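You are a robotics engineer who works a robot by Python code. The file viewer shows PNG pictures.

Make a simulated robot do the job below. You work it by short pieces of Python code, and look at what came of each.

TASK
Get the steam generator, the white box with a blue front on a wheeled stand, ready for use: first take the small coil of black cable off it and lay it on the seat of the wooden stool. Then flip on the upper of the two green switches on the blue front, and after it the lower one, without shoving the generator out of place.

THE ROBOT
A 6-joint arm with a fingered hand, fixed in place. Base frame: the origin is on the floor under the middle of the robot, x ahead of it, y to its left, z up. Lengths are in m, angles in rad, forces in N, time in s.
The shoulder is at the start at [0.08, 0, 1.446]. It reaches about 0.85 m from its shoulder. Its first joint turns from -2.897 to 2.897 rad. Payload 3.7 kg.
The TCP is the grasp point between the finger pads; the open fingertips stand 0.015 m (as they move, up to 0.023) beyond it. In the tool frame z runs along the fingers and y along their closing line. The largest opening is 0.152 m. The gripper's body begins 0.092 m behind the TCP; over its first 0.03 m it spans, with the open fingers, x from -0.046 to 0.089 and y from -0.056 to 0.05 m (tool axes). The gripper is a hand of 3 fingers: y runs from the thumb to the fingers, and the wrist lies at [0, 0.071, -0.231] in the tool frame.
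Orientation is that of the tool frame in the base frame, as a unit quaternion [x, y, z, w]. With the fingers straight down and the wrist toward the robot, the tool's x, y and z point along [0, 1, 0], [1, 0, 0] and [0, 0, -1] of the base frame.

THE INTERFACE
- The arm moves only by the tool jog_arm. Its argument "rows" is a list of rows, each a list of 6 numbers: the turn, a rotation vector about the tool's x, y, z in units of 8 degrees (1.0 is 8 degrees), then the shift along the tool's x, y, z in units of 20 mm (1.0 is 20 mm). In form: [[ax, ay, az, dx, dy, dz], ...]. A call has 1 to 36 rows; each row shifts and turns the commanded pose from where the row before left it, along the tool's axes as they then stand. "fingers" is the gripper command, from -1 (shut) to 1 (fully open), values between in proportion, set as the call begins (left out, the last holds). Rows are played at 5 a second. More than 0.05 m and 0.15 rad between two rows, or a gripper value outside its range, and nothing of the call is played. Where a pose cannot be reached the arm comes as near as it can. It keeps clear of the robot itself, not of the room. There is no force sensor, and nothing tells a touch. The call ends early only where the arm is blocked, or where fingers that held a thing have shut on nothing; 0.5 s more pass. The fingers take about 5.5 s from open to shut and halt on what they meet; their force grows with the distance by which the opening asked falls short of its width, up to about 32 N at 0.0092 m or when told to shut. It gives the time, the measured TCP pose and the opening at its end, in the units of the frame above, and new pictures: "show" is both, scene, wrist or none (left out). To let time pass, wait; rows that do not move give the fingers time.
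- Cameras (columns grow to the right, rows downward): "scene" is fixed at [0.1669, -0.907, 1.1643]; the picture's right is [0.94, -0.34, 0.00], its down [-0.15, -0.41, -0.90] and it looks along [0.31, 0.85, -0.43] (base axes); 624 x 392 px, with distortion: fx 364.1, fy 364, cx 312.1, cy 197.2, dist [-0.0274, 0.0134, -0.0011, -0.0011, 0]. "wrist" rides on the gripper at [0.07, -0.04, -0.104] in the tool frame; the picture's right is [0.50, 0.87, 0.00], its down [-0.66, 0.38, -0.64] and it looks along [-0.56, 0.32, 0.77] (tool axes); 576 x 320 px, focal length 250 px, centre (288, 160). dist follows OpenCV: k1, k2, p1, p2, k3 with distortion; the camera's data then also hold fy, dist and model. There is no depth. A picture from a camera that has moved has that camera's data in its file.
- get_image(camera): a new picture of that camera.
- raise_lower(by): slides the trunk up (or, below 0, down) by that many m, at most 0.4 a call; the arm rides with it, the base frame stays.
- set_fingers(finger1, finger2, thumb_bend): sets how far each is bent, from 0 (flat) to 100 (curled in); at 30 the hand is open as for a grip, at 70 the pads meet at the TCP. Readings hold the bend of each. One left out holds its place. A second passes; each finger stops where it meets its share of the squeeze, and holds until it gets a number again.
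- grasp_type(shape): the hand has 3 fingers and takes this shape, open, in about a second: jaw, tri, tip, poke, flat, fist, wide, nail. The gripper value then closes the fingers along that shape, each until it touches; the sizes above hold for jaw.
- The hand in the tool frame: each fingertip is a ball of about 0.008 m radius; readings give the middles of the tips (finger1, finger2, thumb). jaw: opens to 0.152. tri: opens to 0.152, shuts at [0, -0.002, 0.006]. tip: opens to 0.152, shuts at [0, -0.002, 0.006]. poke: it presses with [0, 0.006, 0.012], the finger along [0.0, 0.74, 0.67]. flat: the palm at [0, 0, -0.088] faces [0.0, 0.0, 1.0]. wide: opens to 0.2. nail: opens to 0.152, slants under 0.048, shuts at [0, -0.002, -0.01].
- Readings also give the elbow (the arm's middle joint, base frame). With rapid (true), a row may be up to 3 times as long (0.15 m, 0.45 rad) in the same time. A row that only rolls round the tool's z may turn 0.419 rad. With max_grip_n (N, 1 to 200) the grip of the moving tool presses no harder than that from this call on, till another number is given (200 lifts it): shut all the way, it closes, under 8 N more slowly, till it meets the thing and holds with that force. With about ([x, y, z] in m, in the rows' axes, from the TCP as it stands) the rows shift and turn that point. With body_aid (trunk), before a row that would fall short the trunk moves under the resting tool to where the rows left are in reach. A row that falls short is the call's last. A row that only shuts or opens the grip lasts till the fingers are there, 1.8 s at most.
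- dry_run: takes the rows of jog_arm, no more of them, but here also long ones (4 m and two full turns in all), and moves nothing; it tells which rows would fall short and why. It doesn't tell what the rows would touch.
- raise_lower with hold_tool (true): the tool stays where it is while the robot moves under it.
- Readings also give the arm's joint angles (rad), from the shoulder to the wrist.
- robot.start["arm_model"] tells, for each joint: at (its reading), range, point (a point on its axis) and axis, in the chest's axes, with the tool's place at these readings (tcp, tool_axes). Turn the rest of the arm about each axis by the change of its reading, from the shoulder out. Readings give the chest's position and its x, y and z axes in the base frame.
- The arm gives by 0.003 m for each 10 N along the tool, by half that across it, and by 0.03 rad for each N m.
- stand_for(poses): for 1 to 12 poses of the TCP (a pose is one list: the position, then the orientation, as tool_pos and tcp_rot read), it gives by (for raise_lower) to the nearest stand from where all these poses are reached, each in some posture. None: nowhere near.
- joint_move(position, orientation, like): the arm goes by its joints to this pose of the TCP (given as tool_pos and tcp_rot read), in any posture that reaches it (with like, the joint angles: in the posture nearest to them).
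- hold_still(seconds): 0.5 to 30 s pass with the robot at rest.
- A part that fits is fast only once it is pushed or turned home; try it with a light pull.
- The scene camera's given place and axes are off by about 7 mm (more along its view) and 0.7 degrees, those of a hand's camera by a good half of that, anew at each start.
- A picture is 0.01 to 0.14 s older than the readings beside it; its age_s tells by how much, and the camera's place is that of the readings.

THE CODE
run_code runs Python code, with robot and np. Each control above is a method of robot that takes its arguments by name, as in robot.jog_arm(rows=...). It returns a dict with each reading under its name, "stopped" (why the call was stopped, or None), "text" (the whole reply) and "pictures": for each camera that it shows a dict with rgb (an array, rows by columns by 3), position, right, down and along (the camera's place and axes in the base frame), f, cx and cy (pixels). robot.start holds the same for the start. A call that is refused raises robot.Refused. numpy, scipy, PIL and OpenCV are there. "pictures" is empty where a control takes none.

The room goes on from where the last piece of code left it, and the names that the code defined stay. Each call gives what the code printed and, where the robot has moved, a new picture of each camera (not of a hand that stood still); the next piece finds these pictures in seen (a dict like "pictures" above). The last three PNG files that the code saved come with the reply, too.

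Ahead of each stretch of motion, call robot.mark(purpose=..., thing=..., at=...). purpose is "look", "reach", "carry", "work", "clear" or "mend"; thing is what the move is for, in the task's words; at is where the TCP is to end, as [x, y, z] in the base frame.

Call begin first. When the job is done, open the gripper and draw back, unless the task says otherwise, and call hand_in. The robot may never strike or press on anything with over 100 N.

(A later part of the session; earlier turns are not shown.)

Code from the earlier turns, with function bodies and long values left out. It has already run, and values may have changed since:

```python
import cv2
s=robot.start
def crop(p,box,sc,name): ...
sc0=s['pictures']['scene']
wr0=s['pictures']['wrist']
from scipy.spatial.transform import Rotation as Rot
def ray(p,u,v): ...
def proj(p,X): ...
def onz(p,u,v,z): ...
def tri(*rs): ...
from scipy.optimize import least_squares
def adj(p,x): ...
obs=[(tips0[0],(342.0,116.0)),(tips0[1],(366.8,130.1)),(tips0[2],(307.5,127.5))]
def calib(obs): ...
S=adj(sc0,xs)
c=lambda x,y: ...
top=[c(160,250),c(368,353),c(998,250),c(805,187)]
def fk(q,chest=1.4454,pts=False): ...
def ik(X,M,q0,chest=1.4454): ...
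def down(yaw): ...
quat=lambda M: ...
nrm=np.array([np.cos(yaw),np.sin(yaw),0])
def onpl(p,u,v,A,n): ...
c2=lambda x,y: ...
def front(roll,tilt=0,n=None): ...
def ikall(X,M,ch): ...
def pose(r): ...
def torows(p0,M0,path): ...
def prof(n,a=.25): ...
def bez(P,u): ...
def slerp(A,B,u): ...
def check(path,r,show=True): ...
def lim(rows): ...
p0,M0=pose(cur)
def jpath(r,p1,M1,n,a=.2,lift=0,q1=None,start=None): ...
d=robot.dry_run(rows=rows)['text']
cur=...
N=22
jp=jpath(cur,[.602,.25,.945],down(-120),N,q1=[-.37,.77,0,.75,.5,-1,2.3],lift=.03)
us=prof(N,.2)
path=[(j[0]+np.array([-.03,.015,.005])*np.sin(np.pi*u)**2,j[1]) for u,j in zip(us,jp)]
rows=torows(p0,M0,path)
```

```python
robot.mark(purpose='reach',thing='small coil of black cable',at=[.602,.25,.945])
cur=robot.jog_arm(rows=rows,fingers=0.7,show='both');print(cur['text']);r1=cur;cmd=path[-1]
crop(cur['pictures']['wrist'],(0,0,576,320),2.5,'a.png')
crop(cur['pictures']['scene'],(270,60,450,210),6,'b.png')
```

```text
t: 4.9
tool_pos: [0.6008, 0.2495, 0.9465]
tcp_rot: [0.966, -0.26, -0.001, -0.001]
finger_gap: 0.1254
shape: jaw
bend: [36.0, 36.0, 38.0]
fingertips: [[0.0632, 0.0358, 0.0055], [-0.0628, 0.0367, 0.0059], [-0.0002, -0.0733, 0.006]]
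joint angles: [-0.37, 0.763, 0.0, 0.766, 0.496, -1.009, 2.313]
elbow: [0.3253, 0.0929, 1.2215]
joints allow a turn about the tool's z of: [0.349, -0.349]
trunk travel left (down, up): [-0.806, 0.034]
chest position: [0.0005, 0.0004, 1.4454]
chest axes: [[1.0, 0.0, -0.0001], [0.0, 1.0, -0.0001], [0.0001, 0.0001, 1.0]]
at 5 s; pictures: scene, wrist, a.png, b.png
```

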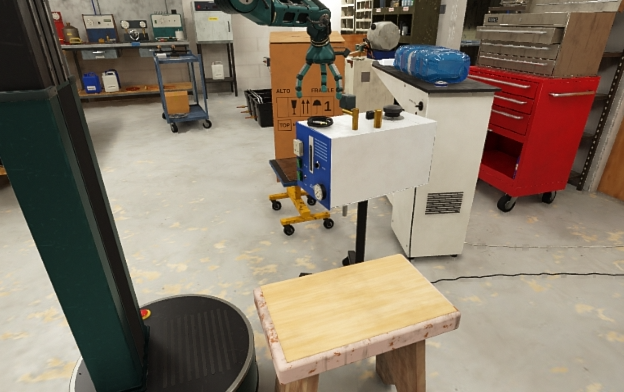

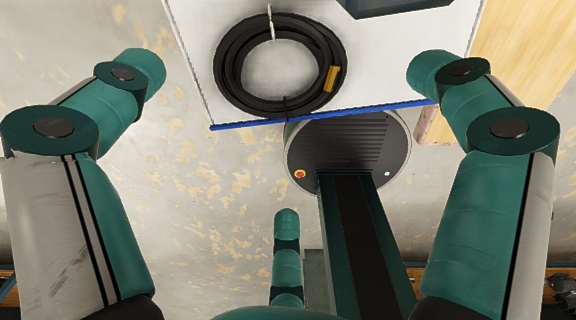

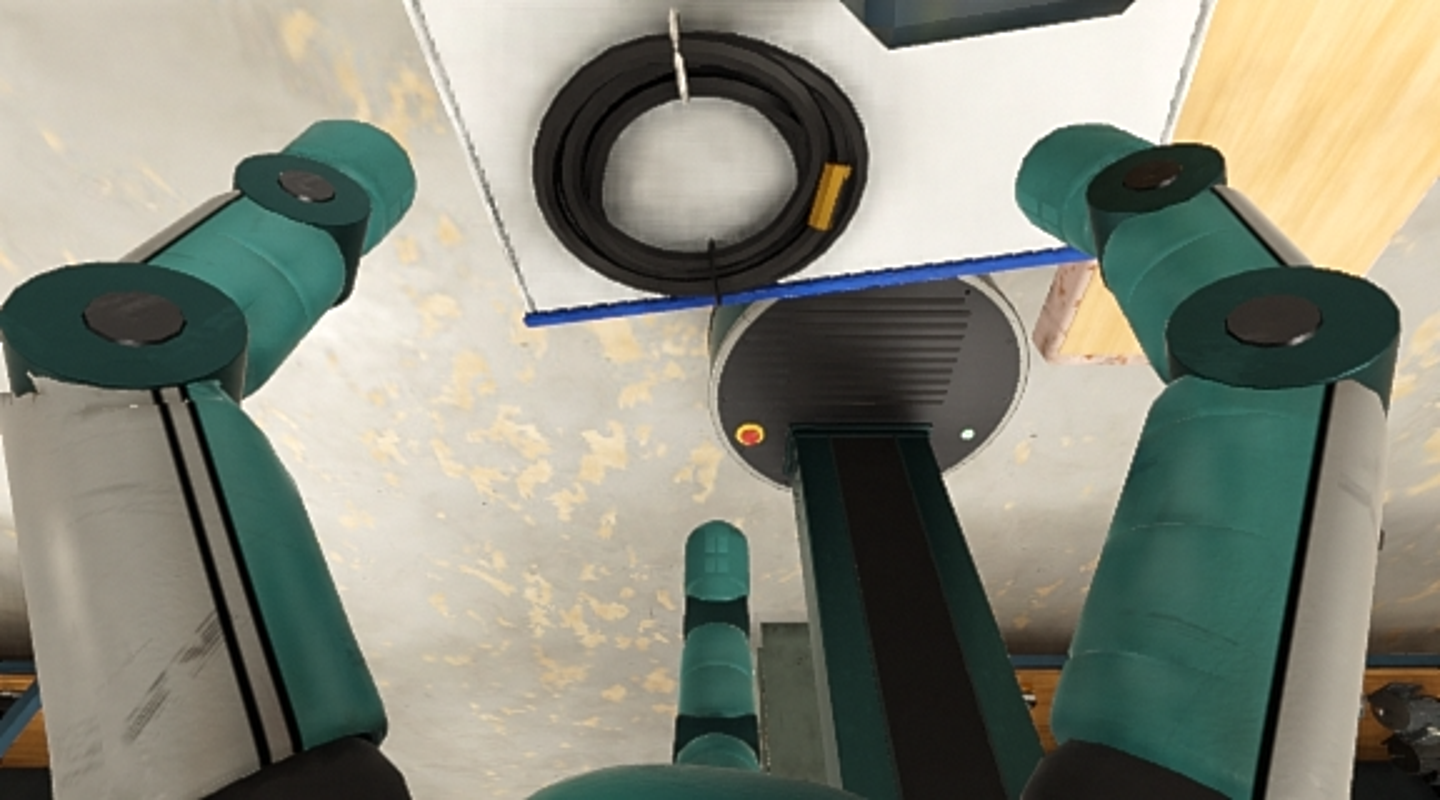

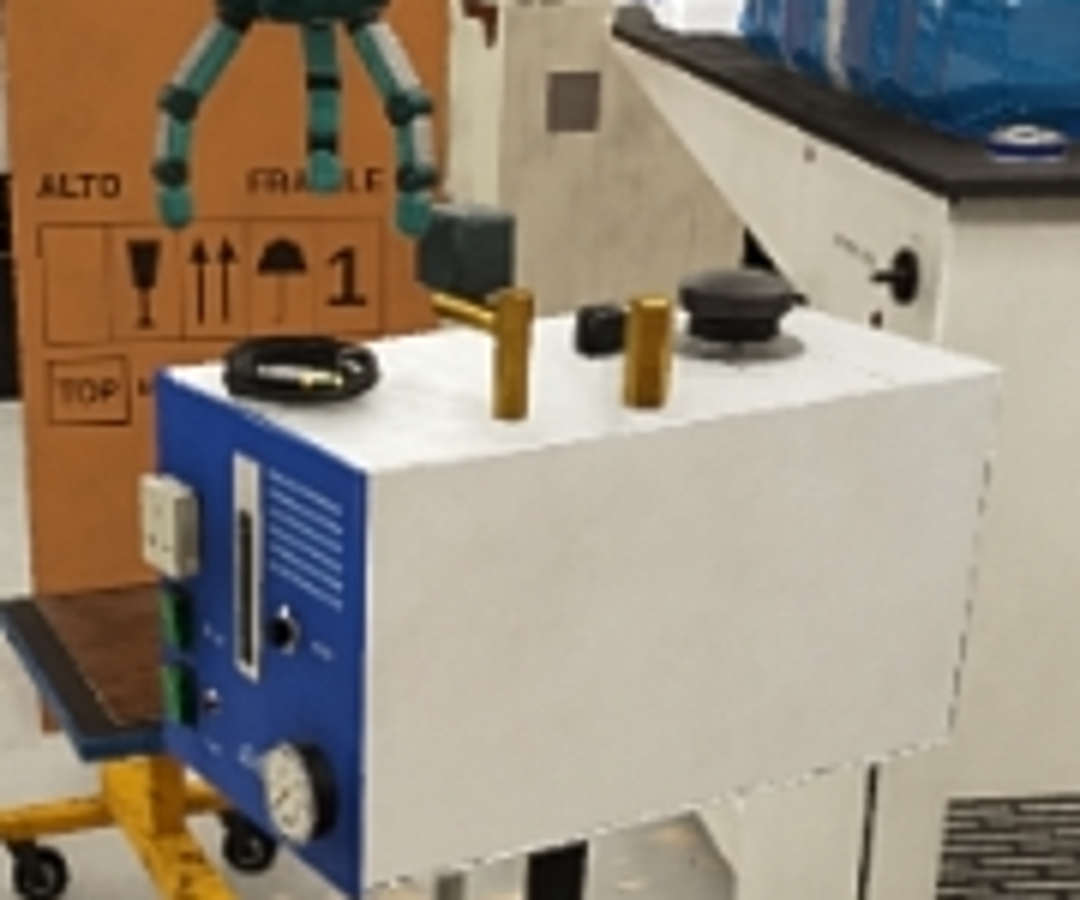

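```python
def avg(cam,n=6):
    ps=[robot.get_image(camera=cam)['pictures'][cam] for i in range(n)]
    p=dict(ps[0]);p['rgb']=np.mean([q['rgb'].astype(float) for q in ps],0).astype(np.uint8);return p
sc1=avg('scene');wr1=avg('wrist')
crop(sc1,(290,40,380,140),10,'a.png')
g=(255*(wr1['rgb']/255.)**.6).astype(np.uint8)
crop(g,(150,0,500,160),4,'b.png')
p1,M1=pose(r1)
for t in r1['fingertips']:
    X=p1+M1@t;print(X,(proj(S,X)+.5-[290,40])*10,proj(wr1,X))
print({a:b for a,b in wr1.items() if a!='rgb'},(proj(S,wr1['position'])+.5-[290,40])*10)
```

```text
[0.6375 0.1868 0.9408] [487.4066 553.3897] [432.1777  74.2252]
[0.5281 0.2493 0.9407] [101.4892 541.9847] [291.121  222.6105]
[0.6374 0.313  0.9406] [344.4908 489.5304] [149.4166  75.6661]
{'position': array([0.6803, 0.2505, 1.0503]), 'right': array([-0.0058, -1.    , -0.0017]), 'down': array([-0.7642,  0.0034,  0.6451]), 'along': array([-0.645 ,  0.005 , -0.7642]), 'f': 249.6, 'cx': 288.0, 'cy': 160.0, 'age_s': 0.102} [540.0146 166.8646]
at 5 s; pictures: a.png, b.png
```

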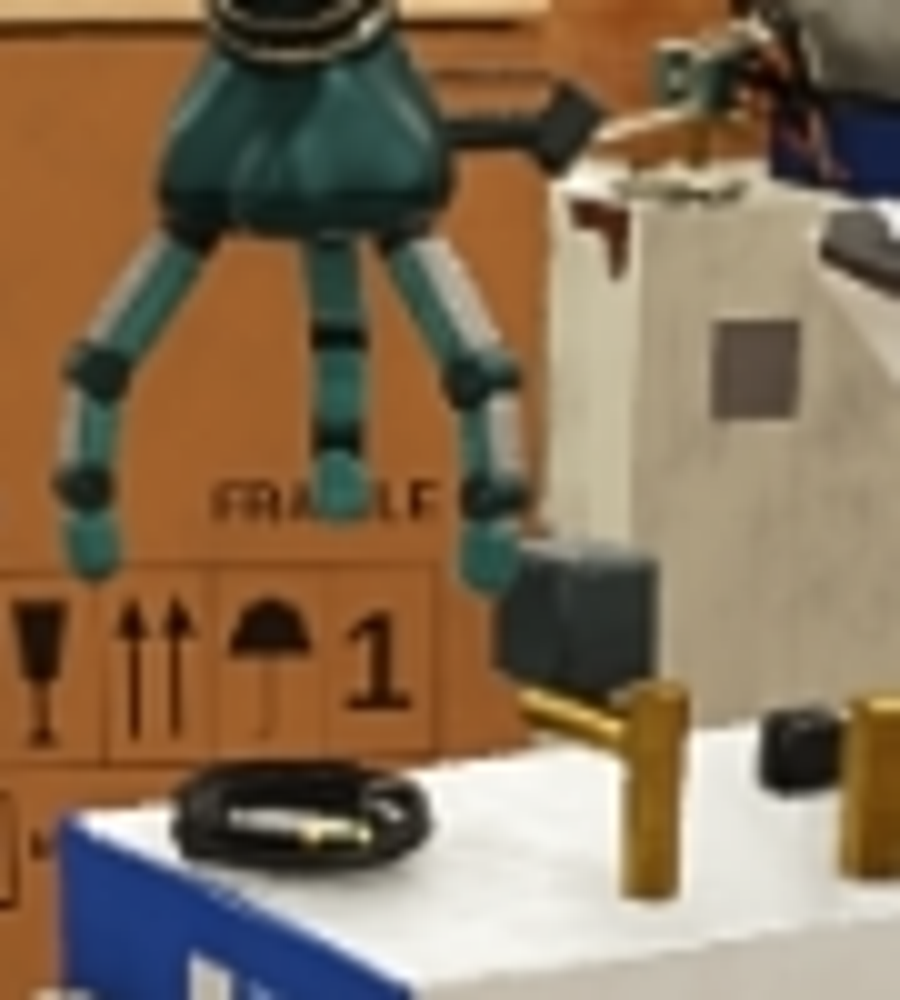

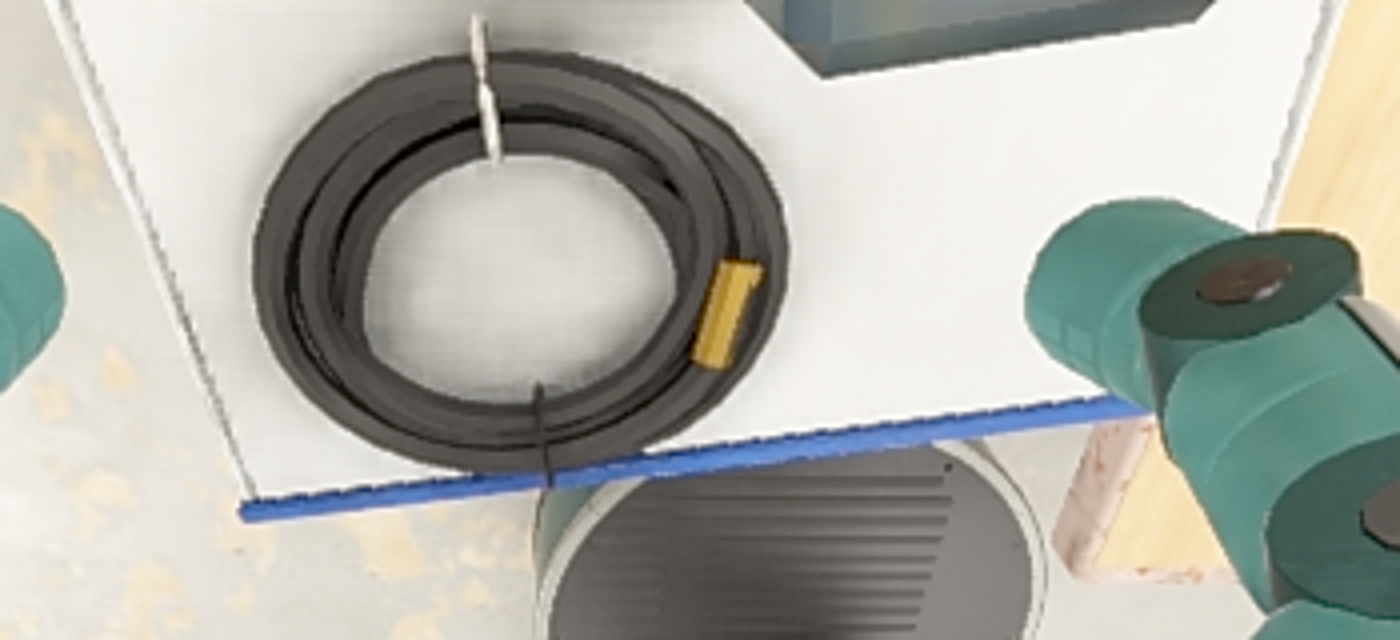

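```python
CAMT=dict(position=np.array([.07,-.04,-.104]),right=np.array([.5,.866,0]),down=np.array([-.6626,.3829,-.6436]),along=np.array([-.5574,.3218,.7653]),f=249.6,cx=288,cy=160)
def adjw(p,x):
    B=np.c_[p['right'],p['down'],p['along']];B2=B@Rot.from_rotvec(x[:3]).as_matrix()
    q=dict(p);q['right'],q['down'],q['along']=B2.T;q['position']=np.array(p['position'])+B@x[3:6];return q
e10=lambda x,y:np.array((290+x/10-.5,40+y/10-.5));w4=lambda x,y:np.array((150+x/4-.5,y/4-.5));w25=lambda x,y:np.array((x/2.5-.5,y/2.5-.5))
tips1=[p1+M1@t for t in r1['fingertips']]
sobs=obs+[(tips1[0],e10(488,563)),(tips1[1],e10(93,552)),(tips1[2],e10(340,495))]
wobs=[(np.array(s['fingertips'][1]),w25(717,576)),(np.array(r1['fingertips'][1]),w25(717.5,552)),(np.array(r1['fingertips'][0]),w25(1086,182)),(np.array(r1['fingertips'][2]),w25(345,180))]
pts={'FL':[('s',e10(62,820)),(wr1,w4(240,523))],'A':[('s',(260.1,286)),(wr1,w4(1100,565))],'B':[('s',(399,253.5)),(wr0,(348.4,84.4))],'C':[('s',(457.1,310.5)),(wr0,(290.4,163.6))],'gold':[('s',e10(335,832)),(wr1,w4(727,315))]}
def bundle():
    ks=list(pts);X0=[tri(*[ray(S if isinstance(a,str) else a,*u) for a,u in pts[k]])[0] for k in ks]
    def f(x):
        Sx=adj(sc0,x[:6]);r=[x[:3]/.008,x[3:6]/.006,x[6:9]/.005,x[9:12]/.003]
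        r+=[(proj(Sx,X)-u)/.7 for X,u in sobs]+[(proj(adjw(CAMT,x[6:12]),X)-u)/2 for X,u in wobs]
        for i,k in enumerate(ks):
            for a,u in pts[k]:
                r.append((proj(Sx,x[12+3*i:15+3*i])-u)/.7 if isinstance(a,str) else (proj(adjw(a,x[6:12]),x[12+3*i:15+3*i])-u)/1.5)
        return np.concatenate(r)
    r=least_squares(f,np.r_[np.zeros(12),np.ravel(X0)]);print(r.x[:12],r.fun.round(1))
    P={k:r.x[12+3*i:15+3*i] for i,k in enumerate(ks)};print(P);return adj(sc0,r.x[:6]),r.x[6:12],P
S,xw,P=bundle();W1=adjw(wr1,xw);zt=P['FL'][2]
print('edge',onz(W1,*w4(240,523),zt),onz(W1,*w4(1140,413),zt),'side',onz(W1,*w4(1345,0),zt),onz(W1,*w4(1275,225),zt),'scene top',[onz(S,*u,zt) for u in top])
m=(wr1['rgb'].max(2)<90).astype(np.uint8);m[:,:205]=0;m[:,352:]=0;m[119:]=0;m[:22,333:]=0
cs=max(cv2.findContours(m,cv2.RETR_EXTERNAL,cv2.CHAIN_APPROX_NONE)[0],key=len)[:,0]
for dz in(.005,.01,.015):
    Q=np.array([onz(W1,*u,zt+dz) for u in cs])[:,:2]
    r=least_squares(lambda x:np.linalg.norm(Q-x[:2],axis=1)-x[2],[.6,.25,.05],loss='soft_l1',f_scale=.002);print(dz,r.x,r.fun.std())
    C=np.array([(proj(S,[r.x[0]+r.x[2]*np.cos(a),r.x[1]+r.x[2]*np.sin(a),zt+dz])+.5-[290,40])*10 for a in np.linspace(0,6.28,60)]);print(C.min(0),C.max(0))
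for z in(.89,.9,.93,.94):
    print(z,[(onz(W1,*w4(*u),z),(proj(S,onz(W1,*w4(*u),z))+.5-[290,40])*10) for u in[(825,78),(1195,22),(830,48)]])
```

```text
[-0.0009  0.0121  0.007  -0.0043  0.0015 -0.0051 -0.0025  0.0023 -0.0012
  0.0002  0.0013  0.0043] [-0.1  1.5  0.9 -0.7  0.3 -0.9 -0.5  0.5 -0.2  0.1  0.4  1.4 -0.   0.9
 -0.1 -0.3  0.3  0.4 -0.4 -0.5  1.  -0.1  0.3  0.4 -0.1  1.6  0.3  1.2
 -1.3 -0.7  1.  -0.4 -0.6 -0.5  0.2 -0.4 -0.3 -0.1  0.3 -0.5 -0.1  0.
  0.1  0.1  0.  -0.  -0.  -0.1 -0.4 -0.1  0.1 -0.2]
{'FL': array([0.5354, 0.331 , 0.8332]), 'A': array([ 0.2856, -0.1129,  0.5056]), 'B': array([ 0.7203, -0.117 ,  0.5091]), 'C': array([ 0.7283, -0.3773,  0.5043]), 'gold': array([0.596 , 0.2154, 0.8498])}
edge [0.5347 0.3314 0.8332] [0.5649 0.1126 0.8332] side [0.6476 0.1064 0.8332] [0.6078 0.1007 0.8332] scene top [array([0.5385, 0.33  , 0.8332]), array([0.5742, 0.0902, 0.8332]), array([0.999 , 0.1465, 0.8332]), array([0.9837, 0.3304, 0.8332])]
0.005 [0.5954 0.2524 0.0449] 0.011136818466025643
[161.3248 806.8347] [422.1344 873.7073]
0.01 [0.5973 0.2523 0.0438] 0.010865435078575434
[169.4786 793.1212] [424.4003 857.5357]
0.015 [0.5993 0.2523 0.0427] 0.010594183147642931
[177.6552 779.3546] [426.6708 841.3482]
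0.89 [(array([0.6462, 0.2126, 0.89  ]), array([475.9155, 699.7302])), (array([0.6528, 0.1635, 0.89  ]), array([554.7936, 729.3133])), (array([0.6499, 0.2125, 0.89  ]), array([486.1158, 698.8475]))]
0.9 [(array([0.6481, 0.215 , 0.9   ]), array([478.9477, 667.6105])), (array([0.6543, 0.169 , 0.9   ]), array([552.8744, 694.2805])), (array([0.6515, 0.2149, 0.9   ]), array([488.513 , 666.8091]))]
0.93 [(array([0.6539, 0.2221, 0.93  ]), array([488.0852, 570.735 ])), (array([0.6588, 0.1855, 0.93  ]), array([547.1209, 589.5022])), (array([0.6566, 0.2221, 0.93  ]), array([495.7367, 570.1574]))]
0.94 [(array([0.6558, 0.2245, 0.94  ]), array([491.1447, 538.2707])), (array([0.6603, 0.191 , 0.94  ]), array([545.2045, 554.6836])), (array([0.6583, 0.2245, 0.94  ]), array([498.1552, 537.7611]))]
at 5 s; pictures: none, as the robot has not moved
```

```python
hull=cv2.convexHull(cs)[:,0]
for dz in(.005,.01,.015):
    Q=np.array([onz(W1,*u,zt+dz) for u in hull])[:,:2]
    r=least_squares(lambda x:np.linalg.norm(Q-x[:2],axis=1)-x[2],[.6,.25,.05],loss='soft_l1',f_scale=.002);print(dz,r.x,r.fun.std())
    C=np.array([(proj(S,[q[0],q[1],zt+dz])+.5-[290,40])*10 for q in Q]);print(C.min(0),C.max(0),Q.min(0),Q.max(0))
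    if dz==.01:
        cc=r.x.copy();QQ=Q
        print([(round(np.degrees(np.arctan2(*(q-cc[:2])[::-1]))),round(np.linalg.norm(q-cc[:2]),4)) for q in Q])
# valve block: near side plane
B0=np.array([.659,.185,.93]);side=np.array([-nrm[1],nrm[0],0])
for u in[(655,560),(655,680),(570,560),(570,690)]:print(onpl(S,*e10(*u),B0,side))
Bc=onz(S,*e10(650,893),zt);print('brass',Bc,onpl(S,*e10(522,703),Bc,nrm))
for yw in(-120,-105,-90,-75,-60,-45):
    M=down(yw);X=np.array([cc[0],cc[1],.85])
    print(yw,'cam',(X+M@[.078,-.045,-.11]).round(3),'knuckles',[(X+M@[.08*np.cos(a),.08*np.sin(a),-.055]).round(3) for a in np.radians([30,150,270])])
    for ch in(1.35,1.3,1.25):print('   ',ch,ik(X,M,cur['joint angles'],ch))
```

```text
0.005 [0.5942 0.257  0.0526] 0.003769730539475546
[152.9299 796.3412] [423.2458 879.8219] [0.5518 0.2016] [0.6448 0.3144]
0.01 [0.5962 0.2568 0.0513] 0.003678781481970052
[161.2485 783.0189] [425.5596 863.4478] [0.5548 0.2027] [0.6455 0.3128]
[(-22, np.float64(0.0466)), (-27, np.float64(0.0469)), (-36, np.float64(0.0482)), (-40, np.float64(0.049)), (-46, np.float64(0.0502)), (-50, np.float64(0.0512)), (-51, np.float64(0.0514)), (-59, np.float64(0.0528)), (-70, np.float64(0.0542)), (-75, np.float64(0.0542)), (-88, np.float64(0.0541)), (-96, np.float64(0.053)), (-127, np.float64(0.057)), (-130, np.float64(0.0548)), (-135, np.float64(0.0515)), (-171, np.float64(0.042)), (163, np.float64(0.0433)), (152, np.float64(0.0446)), (147, np.float64(0.0455)), (140, np.float64(0.047)), (134, np.float64(0.0484)), (132, np.float64(0.049)), (126, np.float64(0.0503)), (123, np.float64(0.0511)), (118, np.float64(0.0523)), (109, np.float64(0.0543)), (105, np.float64(0.0551)), (95, np.float64(0.0561)), (92, np.float64(0.056)), (87, np.float64(0.056)), (76, np.float64(0.0554)),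 (68, np.float64(0.0541)), (62, np.float64(0.0531)), (57, np.float64(0.0524)), (50, np.float64(0.0512)), (43, np.float64(0.0503)), (33, np.float64(0.049)), (31, np.float64(0.0487)), (7, np.float64(0.0496))]
0.015 [0.5982 0.2567 0.05  ] 0.0035878520782039007
[169.5924 769.6375] [427.8782 847.0607] [0.5577 0.2039] [0.6463 0.3113]
[0.6997 0.1911 0.9355]
[0.7015 0.1913 0.8963]
[0.6669 0.1862 0.9387]
[0.6683 0.1864 0.8967]
brass [0.6879 0.1611 0.8332] [0.6759 0.2414 0.8805]
-120 cam [0.686 0.257 0.96 ] knuckles [array([0.636, 0.188, 0.905]), array([0.516, 0.257, 0.905]), array([0.636, 0.326, 0.905])]
    1.35 (array([-0.3861,  0.753 ,  0.    ,  0.782 ,  0.4858, -1.0069,  2.3292]), np.float64(8.488626386274105e-13))
    1.3 (array([-0.3861,  0.7373,  0.    ,  1.0032,  0.4388, -1.1911,  2.432 ]), np.float64(3.0200634738379894e-09))
    1.25 (array([-0.3861,  0.7608,  0.    ,  1.1475,  0.417 , -1.3438,  2.5049]), np.float64(2.3373674699040572e-12))
-105 cam [0.683 0.28  0.96 ] knuckles [array([0.653, 0.2  , 0.905]), array([0.519, 0.236, 0.905]), array([0.617, 0.334, 0.905])]
    1.35 (array([-0.3618,  0.8384,  0.    ,  0.6078,  0.6314, -1.0842,  1.9952]), np.float64(2.6644254039987736e-10))
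    1.3 (array([-0.3618,  0.7968,  0.    ,  0.8846,  0.5763, -1.2782,  2.1394]), np.float64(3.9262085816481265e-09))
    1.25 (array([-0.3618,  0.8111,  0.    ,  1.0457,  0.5554, -1.4263,  2.2357]), np.float64(5.923347977333287e-14))
-90 cam [0.674 0.302 0.96 ] knuckles [array([0.665, 0.217, 0.905]), array([0.527, 0.217, 0.905]), array([0.596, 0.337, 0.905])]
    1.35 (array([-0.3464,  1.0109,  0.    ,  0.2352,  0.7455, -1.0966,  1.6141]), np.float64(0.00352770610450323))
    1.3 (array([-0.3459,  0.8866,  0.    ,  0.7   ,  0.6661, -1.3636,  1.8502]), np.float64(9.537041878362177e-11))
    1.25 (array([-0.3459,  0.8813,  0.    ,  0.9008,  0.6504, -1.5184,  1.9707]), np.float64(2.002018896393196e-10))
-75 cam [0.66  0.321 0.96 ] knuckles [array([0.673, 0.236, 0.905]), array([0.54 , 0.2  , 0.905]), array([0.576, 0.334, 0.905])]
    1.35 (array([-0.3409,  1.0195,  0.    ,  0.2352,  0.7352, -1.2507,  1.4085]), np.float64(0.016671019333511443))
    1.3 (array([-0.339 ,  1.099 ,  0.    ,  0.2352,  0.7184, -1.3399,  1.4744]), np.float64(0.0005959923761448669))
    1.25 (array([-0.3389,  0.9801,  0.    ,  0.6916,  0.6959, -1.5987,  1.6947]), np.float64(6.571537354287075e-14))
-60 cam [0.641 0.335 0.96 ] knuckles [array([0.676, 0.257, 0.905]), array([0.556, 0.188, 0.905]), array([0.556, 0.326, 0.905])]
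    1.35 (array([-0.3435,  1.029 ,  0.    ,  0.2352,  0.6916, -1.3944,  1.2154]), np.float64(0.02988329153177008))
    1.3 (array([-0.3417,  1.1066,  0.    ,  0.2352,  0.6855, -1.4834,  1.2748]), np.float64(0.014256491709117795))
    1.25 (array([-0.3407,  1.1864,  0.    ,  0.2352,  0.6841, -1.5692,  1.334 ]), np.float64(0.0017380939946529676))
-45 cam [0.62  0.344 0.96 ] knuckles [array([0.673, 0.278, 0.905]), array([0.576, 0.18 , 0.905]), array([0.54 , 0.313, 0.905])]
    1.35 (array([-0.3531,  1.0385,  0.    ,  0.2352,  0.6207, -1.5244,  1.0242]), np.float64(0.04236520025484366))
    1.3 (array([-0.3515,  1.1146,  0.    ,  0.2352,  0.6227, -1.6146,  1.0769]), np.float64(0.027162420929857725))
    1.25 (array([-0.3506,  1.1927,  0.    ,  0.2352,  0.629 , -1.7014,  1.1305]), np.float64(0.014968044304698138))
at 5 s; pictures: none, as the robot has not moved
```

```python
def line(p1,M1,n,a=.3,start=None):
    p0,M0=start or cmd
    return [(p0+(np.array(p1)-p0)*u,slerp(M0,M1,u)) for u in prof(n,a)]
def go(path,**k):
    global cur,cmd
    rows=torows(*cmd,path);l=lim(rows);assert l[0]<.15 and l[1]<.05,l
    cur=robot.jog_arm(rows=rows,**k);cmd=path[-1];print(cur['text']);print('stopped',cur['stopped'],'err',np.array(cur['tool_pos'])-cmd[0]);return cur
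def trunk(by):
    global cur,cmd
    z0=cur['chest position'][2];cur=robot.raise_lower(by=by);cmd=(cmd[0]+[0,0,cur['chest position'][2]-z0],cmd[1]);print(cur['text']);print('cmd',cmd[0])
path=line([.601,.256,.92],down(-126),4)
d=robot.dry_run(rows=torows(*cmd,path))['text'];print(d);assert d.startswith('every')
robot.mark(purpose='reach',thing='small coil of black cable',at=[.601,.256,.851])
go(path)
assert cur['stopped'] is None and np.abs(np.array(cur['tool_pos'])-cmd[0]).max()<.005
trunk(.851-cur['tool_pos'][2]);r2=cur
sc2=avg('scene');wr2=avg('wrist')
crop(sc2,(290,60,380,160),10,'a.png');crop((255*(wr2['rgb']/255.)**.7).astype(np.uint8),(0,0,576,320),2.5,'b.png')
```

```text
every row is in reach
fingertips at the last pose, as now bent (base frame): [[0.631, 0.19, 0.915], [0.529, 0.264, 0.914], [0.644, 0.315, 0.914]]
t: 6.2
tool_pos: [0.5995, 0.2554, 0.9223]
tcp_rot: [0.951, -0.309, 0.0, 0.0]
finger_gap: 0.1254
shape: jaw
bend: [36.0, 36.0, 38.0]
fingertips: [[0.0632, 0.0358, 0.0055], [-0.0628, 0.0367, 0.0059], [-0.0002, -0.0733, 0.006]]
joint angles: [-0.394, 0.787, 0.0, 0.618, 0.466, -0.84, 2.379]
elbow: [0.3274, 0.1035, 1.2277]
joints allow a turn about the tool's z of: [0.349, -0.175]
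trunk travel left (down, up): [-0.806, 0.034]
chest position: [0.0004, 0.0003, 1.4454]
chest axes: [[1.0, 0.0, 0.0], [0.0, 1.0, -0.0001], [0.0, 0.0001, 1.0]]
stopped None err [-0.0015 -0.0006  0.0023]
t: 7.6
tool_pos: [0.6002, 0.2557, 0.8488]
tcp_rot: [0.951, -0.309, 0.0, 0.0]
finger_gap: 0.1254
shape: jaw
bend: [36.0, 36.0, 38.0]
fingertips: [[0.0632, 0.0358, 0.0055], [-0.0628, 0.0367, 0.0059], [-0.0002, -0.0733, 0.006]]
joint angles: [-0.393, 0.789, 0.0, 0.614, 0.466, -0.84, 2.377]
elbow: [0.3244, 0.1003, 1.1574]
trunk travel left (down, up): [-0.735, 0.105]
chest position: [-0.0005, -0.0006, 1.3735]
chest axes: [[1.0, 0.0, -0.0001], [0.0, 1.0, -0.0001], [0.0001, 0.0001, 1.0]]
cmd [0.601  0.256  0.8481]
at 8 s; pictures: scene, wrist, a.png, b.png
```

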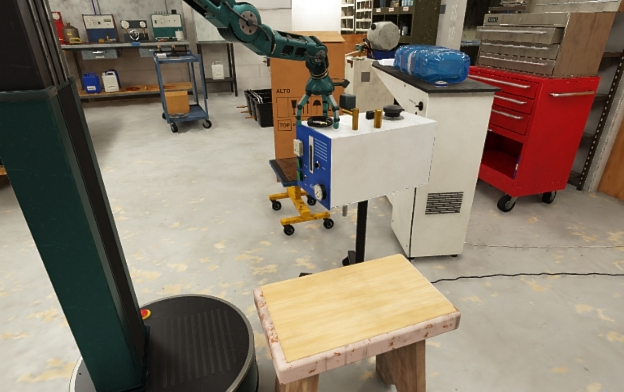

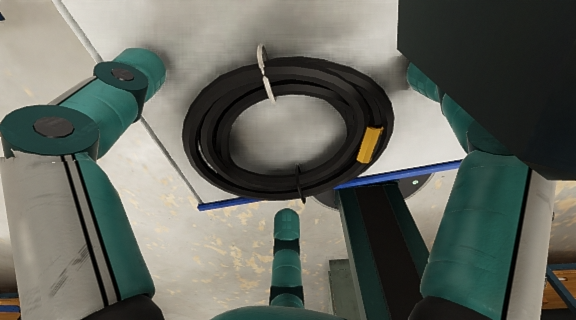

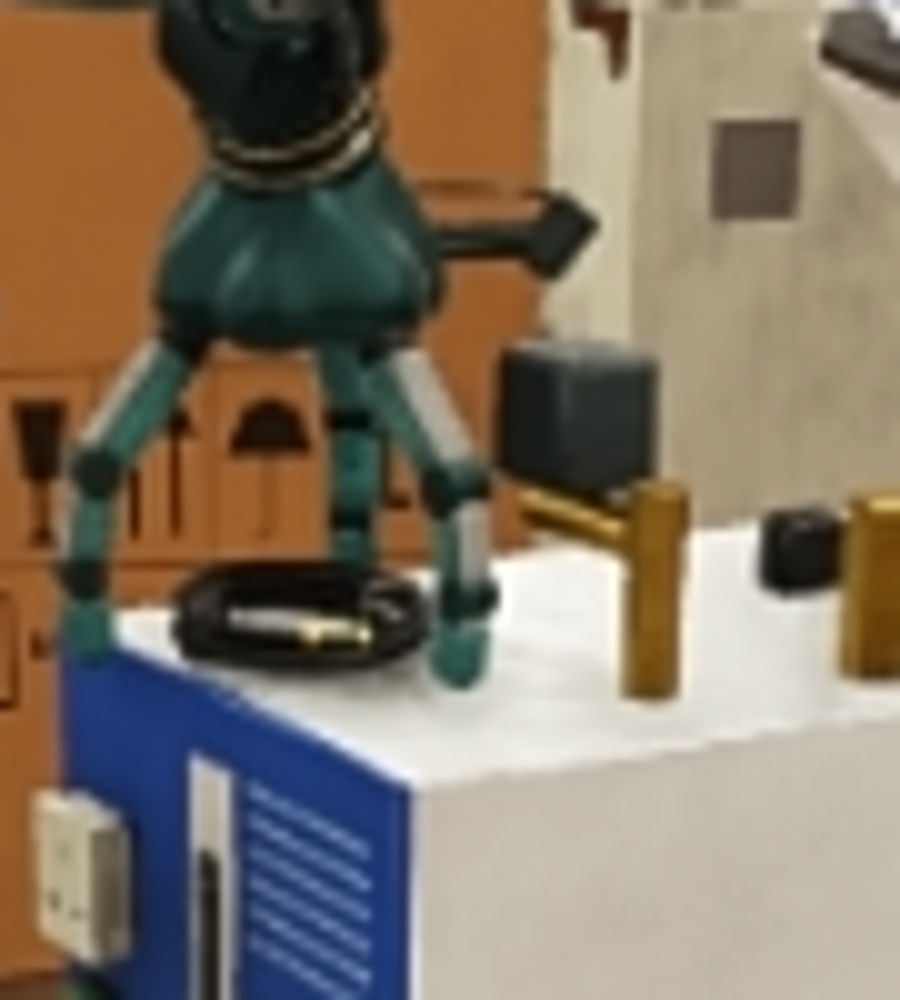

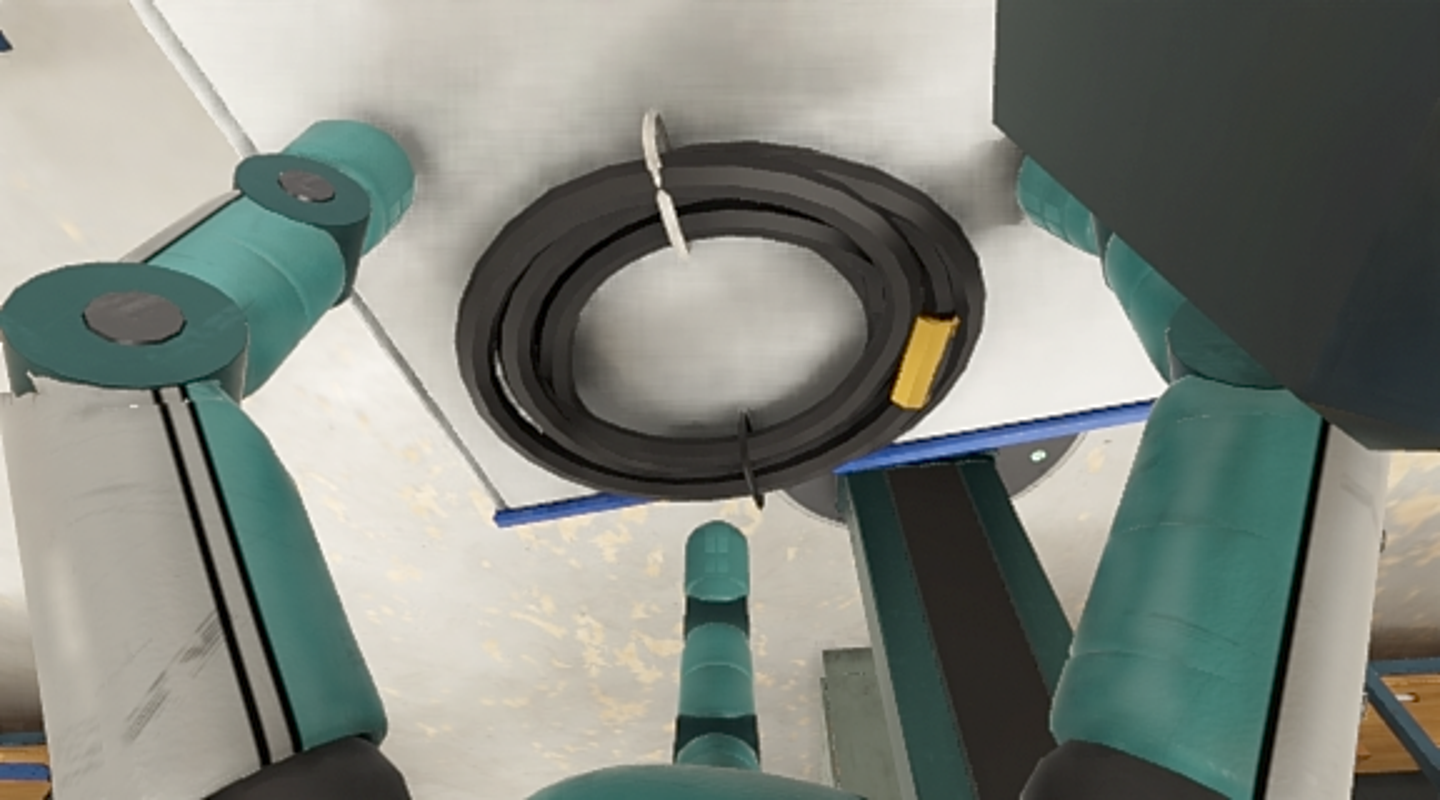

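```python
p2,M2=pose(r2);tips2=[p2+M2@t for t in r2['fingertips']]
sobs+=[(tips2[0],e10(459,860)),(tips2[1],e10(91,837))]
pts['FL'].append((wr2,w25(494,527)));pts['gold'].append((wr2,w25(924,362)))
pts['tie']=[(wr1,w4(484,85)),(wr2,w25(660,190))]
S,xw,P=bundle();W2=adjw(wr2,xw);W1=adjw(wr1,xw);zt=P['FL'][2]
print(tri(ray(W1,*w4(240,523)),ray(W2,*w25(494,527))))
print(onz(W2,*w25(494,527),zt),onz(W2,*w25(1145,420),zt),onz(W1,*w4(240,523),zt),onz(W1,*w4(1140,413),zt),wr2['position'])
```

```text
[-0.0021  0.0106  0.0069 -0.0046  0.0019 -0.0047 -0.0019  0.0065  0.0019
 -0.0005  0.0015  0.0041] [-0.3  1.3  0.9 -0.8  0.3 -0.8 -0.4  1.3  0.4 -0.2  0.5  1.4 -0.1  0.8
 -0.2 -0.2  0.3  0.3 -0.4 -0.6  1.  -0.3  0.3  0.3 -0.5 -0.2  0.4 -0.1
 -0.1  1.5  0.4  1.1 -1.5 -0.9  1.1 -0.4 -0.7 -0.   1.1 -0.6 -0.7  0.3
 -0.3 -0.1  0.3 -0.6 -0.   0.   0.   0.   0.  -0.  -0.1 -0.1 -0.1  0.3
  1.  -0.9 -0.6  0.7  1.2  0.5 -0.7 -0.2]
{'FL': array([0.5351, 0.3294, 0.832 ]), 'A': array([ 0.2859, -0.1154,  0.5071]), 'B': array([ 0.7222, -0.116 ,  0.5082]), 'C': array([ 0.7303, -0.3766,  0.5034]), 'gold': array([0.5964, 0.2138, 0.8488]), 'tie': array([0.6361, 0.2616, 0.8449])}
(array([0.5306, 0.3323, 0.8275]), [0.0007981551978702324, 0.0007981551978703184])
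[0.5356 0.3285 0.832 ] [0.5591 0.1495 0.832 ] [0.534  0.3313 0.832 ] [0.5639 0.1108 0.832 ] [0.6797 0.2464 0.9523]
at 8 s; pictures: none, as the robot has not moved
```

```python
robot.mark(purpose='reach',thing='small coil of black cable',at=cmd[0].tolist())
go([cmd],fingers=-1,max_grip_n=12,show='both');r3=cur
crop((255*(cur['pictures']['wrist']['rgb']/255.)**.7).astype(np.uint8),(0,0,576,320),2.5,'b.png')
crop(cur['pictures']['scene'],(290,60,380,160),10,'a.png')
```

```text
t: 10.3
tool_pos: [0.5979, 0.2561, 0.8497]
tcp_rot: [0.951, -0.308, -0.003, 0.003]
finger_gap: 0.0958
shape: jaw
bend: [43.0, 46.0, 45.0]
fingertips: [[0.0523, 0.0299, 0.006], [-0.0464, 0.0273, 0.0053], [0.0001, -0.0565, 0.0057]]
joint angles: [-0.394, 0.789, 0.0, 0.614, 0.464, -0.848, 2.382]
elbow: [0.3256, 0.104, 1.1591]
joints allow a turn about the tool's z of: [0.349, -0.175]
trunk travel left (down, up): [-0.735, 0.105]
chest position: [-0.0007, -0.0005, 1.3746]
chest axes: [[1.0, 0.0002, 0.0012], [-0.0002, 1.0, 0.0002], [-0.0012, -0.0002, 1.0]]
stopped None err [-0.0031  0.0001  0.0016]
at 10 s; pictures: scene, wrist, b.png, a.png
```

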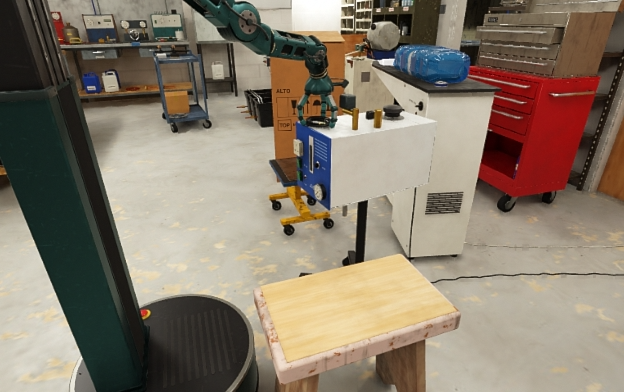

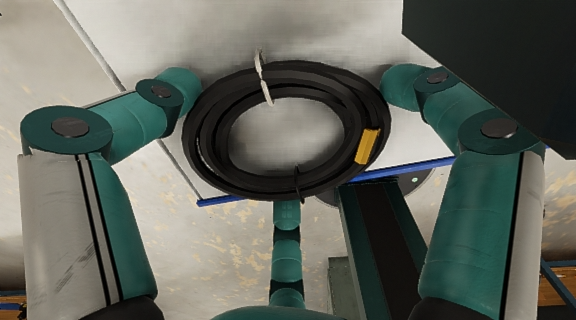

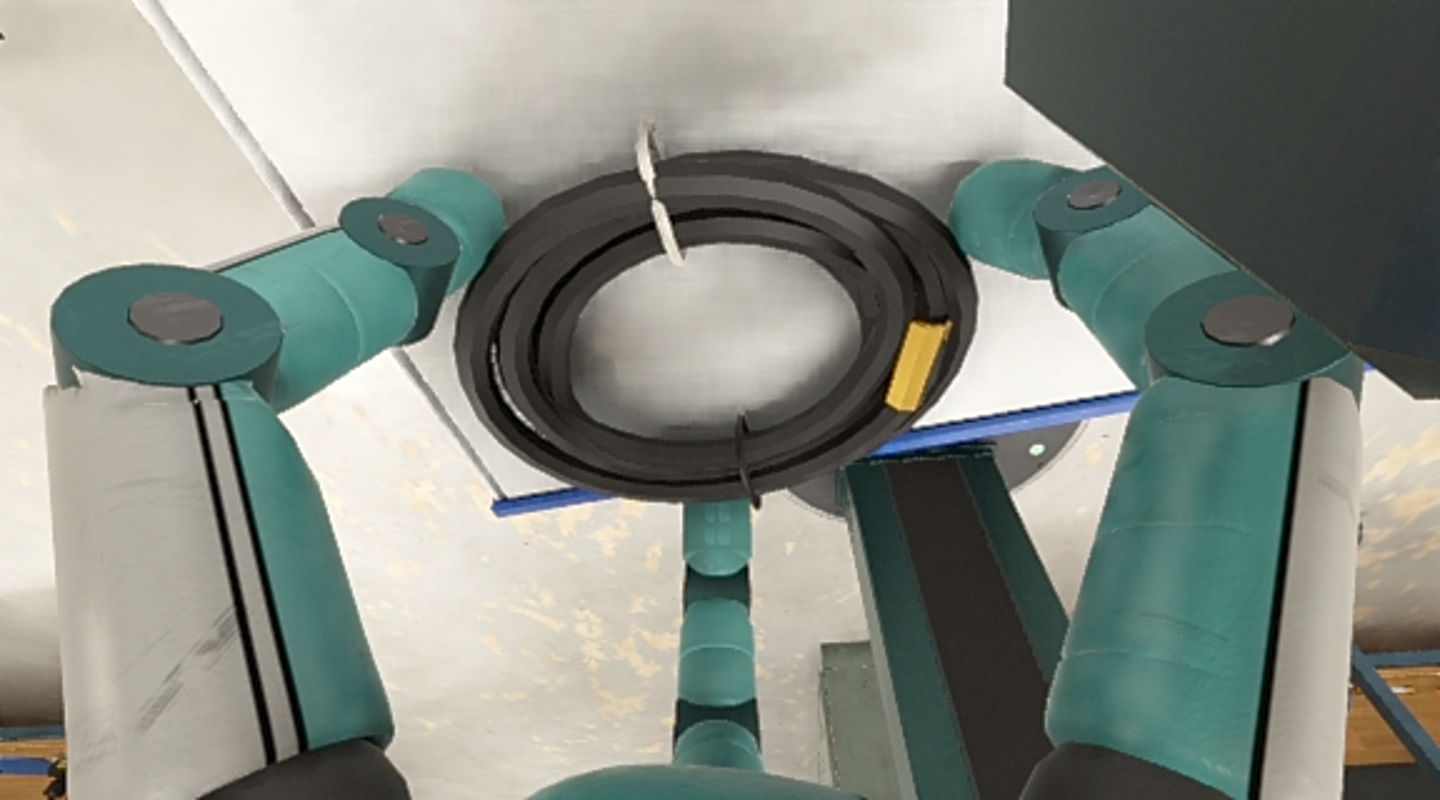

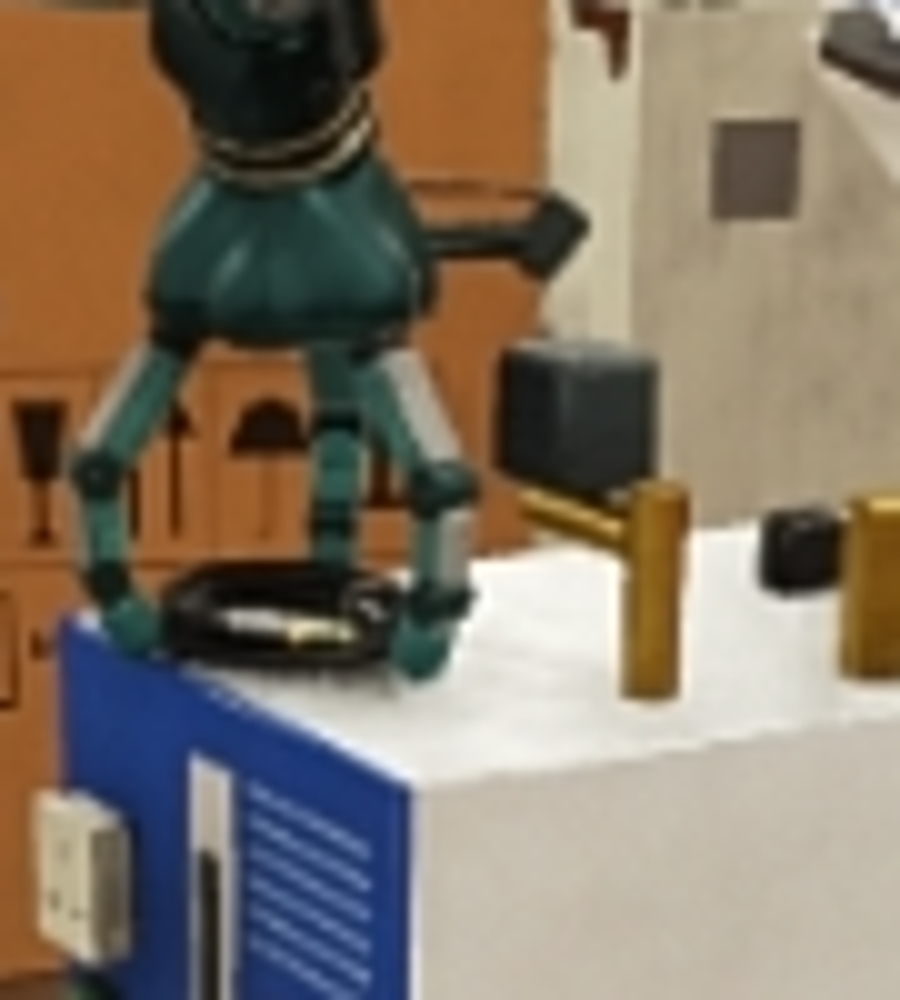

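```python
robot.mark(purpose='carry',thing='small coil of black cable',at=[.508,-.247,.524])
pa,Ma=cmd
path=[(bez([pa,pa+[0,0,.03],[.56,.245,.89]],u),Ma) for u in prof(6,.3)]
d=robot.dry_run(rows=torows(*cmd,path))['text'];print(d);assert d.startswith('every')
go(path,show='both');r4=cur
crop(cur['pictures']['scene'],(270,50,370,160),9,'a.png')
pa,Ma=cmd
path=[(bez([pa,[.50,.20,.90],[.508,-.22,.90],[.508,-.247,.81]],u),slerp(Ma,down(-150),u)) for u in prof(17,.25)]
check(path,cur);print(lim(torows(*cmd,path)),robot.dry_run(rows=torows(*cmd,path))['text'])
```

```text
every row is in reach
fingertips at the last pose, as now bent (base frame): [[0.584, 0.19, 0.885], [0.507, 0.25, 0.885], [0.593, 0.29, 0.885]]
t: 11.9
tool_pos: [0.5593, 0.2434, 0.8921]
tcp_rot: [0.951, -0.308, 0.002, 0.0]
finger_gap: 0.0954
shape: jaw
bend: [43.0, 47.0, 45.0]
fingertips: [[0.0523, 0.0299, 0.006], [-0.0449, 0.0258, 0.0053], [0.0002, -0.0573, 0.0057]]
joint angles: [-0.405, 0.564, 0.0, 1.208, 0.367, -1.171, 2.564]
elbow: [0.2763, 0.0833, 1.1054]
joints allow a turn about the tool's z of: [0.349, -1.222]
trunk travel left (down, up): [-0.735, 0.105]
chest position: [-0.0009, 0.0008, 1.3744]
chest axes: [[1.0, 0.0, 0.0], [0.0, 1.0, -0.0001], [0.0, 0.0001, 1.0]]
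stopped None err [-0.0007 -0.0016  0.0021]
[0.558 0.244 0.89 ] [-0.4   0.56  0.    1.21  0.36 -1.17  2.57] 0.0
[0.554 0.239 0.891] [-0.4   0.54  0.    1.25  0.36 -1.18  2.58] 0.0
[0.546 0.226 0.892] [-0.38  0.5   0.    1.32  0.35 -1.22  2.6 ] 0.0
[0.538 0.203 0.894] [-0.35  0.44  0.    1.42  0.35 -1.26  2.6 ] 0.0
[0.529 0.166 0.894] [-0.27  0.38  0.    1.53  0.37 -1.31  2.58] 0.0
[0.522 0.121 0.894] [-0.18  0.33  0.    1.61  0.4  -1.37  2.54] 0.0
[0.517 0.072 0.893] [-0.06  0.29  0.    1.66  0.45 -1.41  2.47] 0.0
[0.513 0.019 0.89 ] [ 0.08  0.28  0.    1.68  0.5  -1.45  2.38] 0.0
[ 0.51  -0.034  0.885] [ 0.21  0.28  0.    1.65  0.54 -1.48  2.29] 0.0
[ 0.509 -0.087  0.878] [ 0.34  0.31  0.    1.58  0.58 -1.49  2.19] 0.0
[ 0.508 -0.135  0.869] [ 0.45  0.35  0.    1.48  0.61 -1.49  2.1 ] 0.0
[ 0.508 -0.177  0.858] [ 0.53  0.4   0.    1.36  0.63 -1.46  2.01] 0.0
[ 0.508 -0.212  0.844] [ 0.6   0.46  0.    1.21  0.65 -1.4   1.94] 0.0
[ 0.508 -0.233  0.831] [ 0.63  0.5   0.    1.09  0.66 -1.34  1.88] 0.0
[ 0.508 -0.242  0.82 ] [ 0.65  0.52  0.    1.    0.67 -1.29  1.84] 0.0
[ 0.508 -0.246  0.812] [ 0.65  0.54  0.    0.95  0.67 -1.26  1.82] 0.0
[ 0.508 -0.247  0.81 ] [ 0.66  0.54  0.    0.94  0.68 -1.25  1.82] 0.0
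(np.float64(0.032815407134271335), np.float64(0.053762535478786885)) every row is in reach
fingertips at the last pose, as now bent (base frame): [[0.508, -0.307, 0.805], [0.463, -0.221, 0.805], [0.557, -0.219, 0.805]]
at 12 s; pictures: scene, wrist, a.png
```

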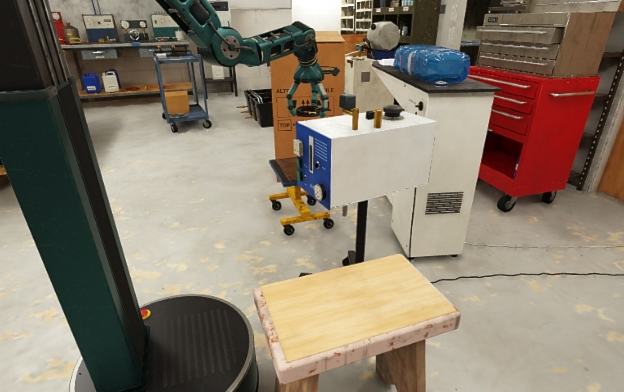

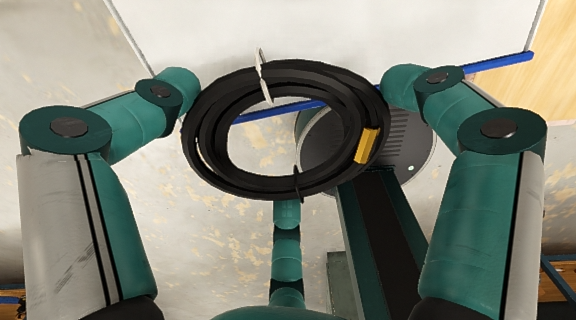

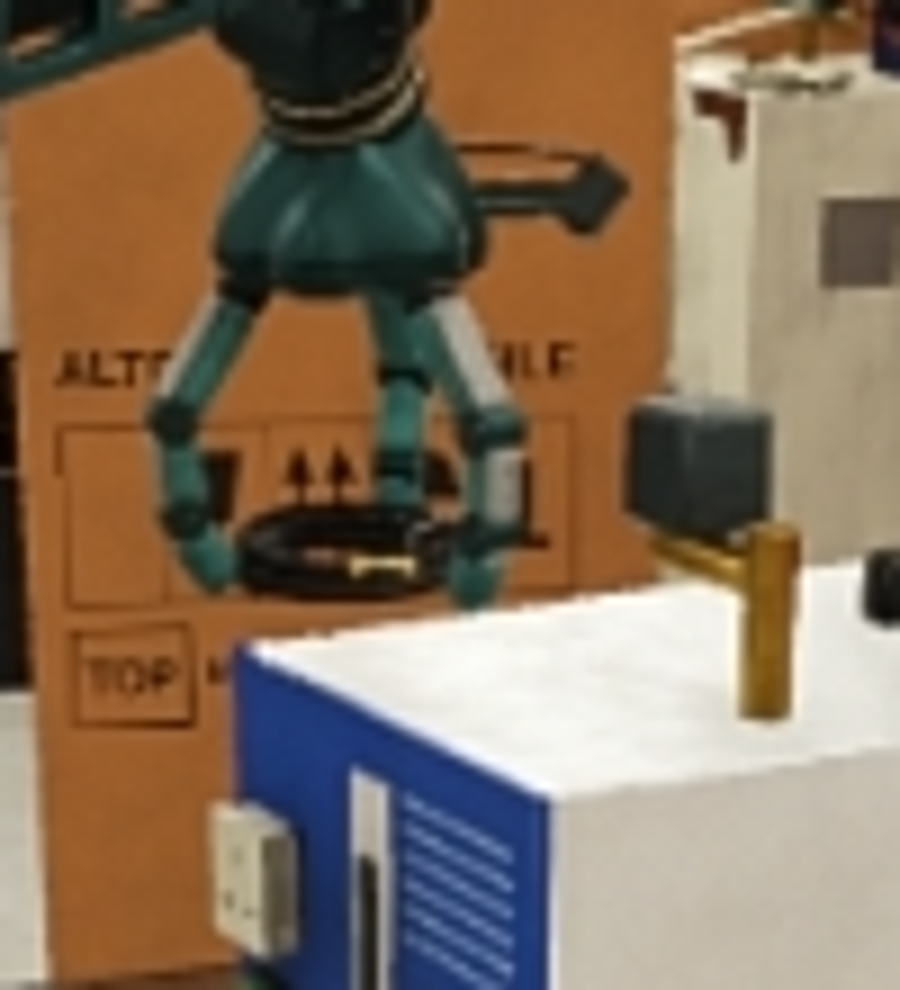

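```python
path=[(bez([pa,[.50,.20,.90],[.508,-.22,.90],[.508,-.247,.81]],u),slerp(Ma,down(-150),u)) for u in prof(20,.25)]
go(path,show='both');r5=cur
assert cur['stopped'] is None and cur['finger_gap']>.085
trunk(-.255);r6=cur
sc6=avg('scene');wr6=avg('wrist')
crop(sc6,(240,170,480,370),5,'a.png');crop(wr6,(0,0,576,320),2.5,'b.png');crop(r5['pictures']['wrist'],(0,0,576,320),2.5,'c.png')
```

```text
t: 16.4
tool_pos: [0.5071, -0.2458, 0.8105]
tcp_rot: [0.866, -0.5, -0.002, 0.0]
finger_gap: 0.0954
shape: jaw
bend: [43.0, 47.0, 45.0]
fingertips: [[0.0523, 0.0299, 0.006], [-0.0449, 0.0258, 0.0053], [0.0002, -0.0573, 0.0057]]
joint angles: [0.656, 0.541, 0.0, 0.944, 0.674, -1.26, 1.822]
elbow: [0.2474, -0.1255, 1.0999]
joints allow a turn about the tool's z of: [0.873, -0.524]
trunk travel left (down, up): [-0.735, 0.105]
chest position: [-0.0007, 0.0005, 1.3744]
chest axes: [[1.0, 0.0, -0.0001], [0.0, 1.0, 0.0001], [0.0001, -0.0001, 1.0]]
stopped None err [-0.0009  0.0012  0.0005]
t: 20.1
tool_pos: [0.5095, -0.2483, 0.5573]
tcp_rot: [0.866, -0.5, 0.002, 0.0]
finger_gap: 0.0954
shape: jaw
bend: [43.0, 47.0, 45.0]
fingertips: [[0.0523, 0.0299, 0.006], [-0.0449, 0.0258, 0.0053], [0.0002, -0.0573, 0.0057]]
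joint angles: [0.658, 0.536, 0.0, 0.951, 0.677, -1.257, 1.819]
elbow: [0.2402, -0.1257, 0.8431]
trunk travel left (down, up): [-0.48, 0.36]
chest position: [0.0006, -0.0009, 1.1198]
chest axes: [[1.0, 0.0, -0.0002], [0.0, 1.0, 0.0002], [0.0002, -0.0002, 1.0]]
cmd [ 0.508  -0.247   0.5554]
at 20 s; pictures: scene, wrist, a.png, b.png, c.png
```

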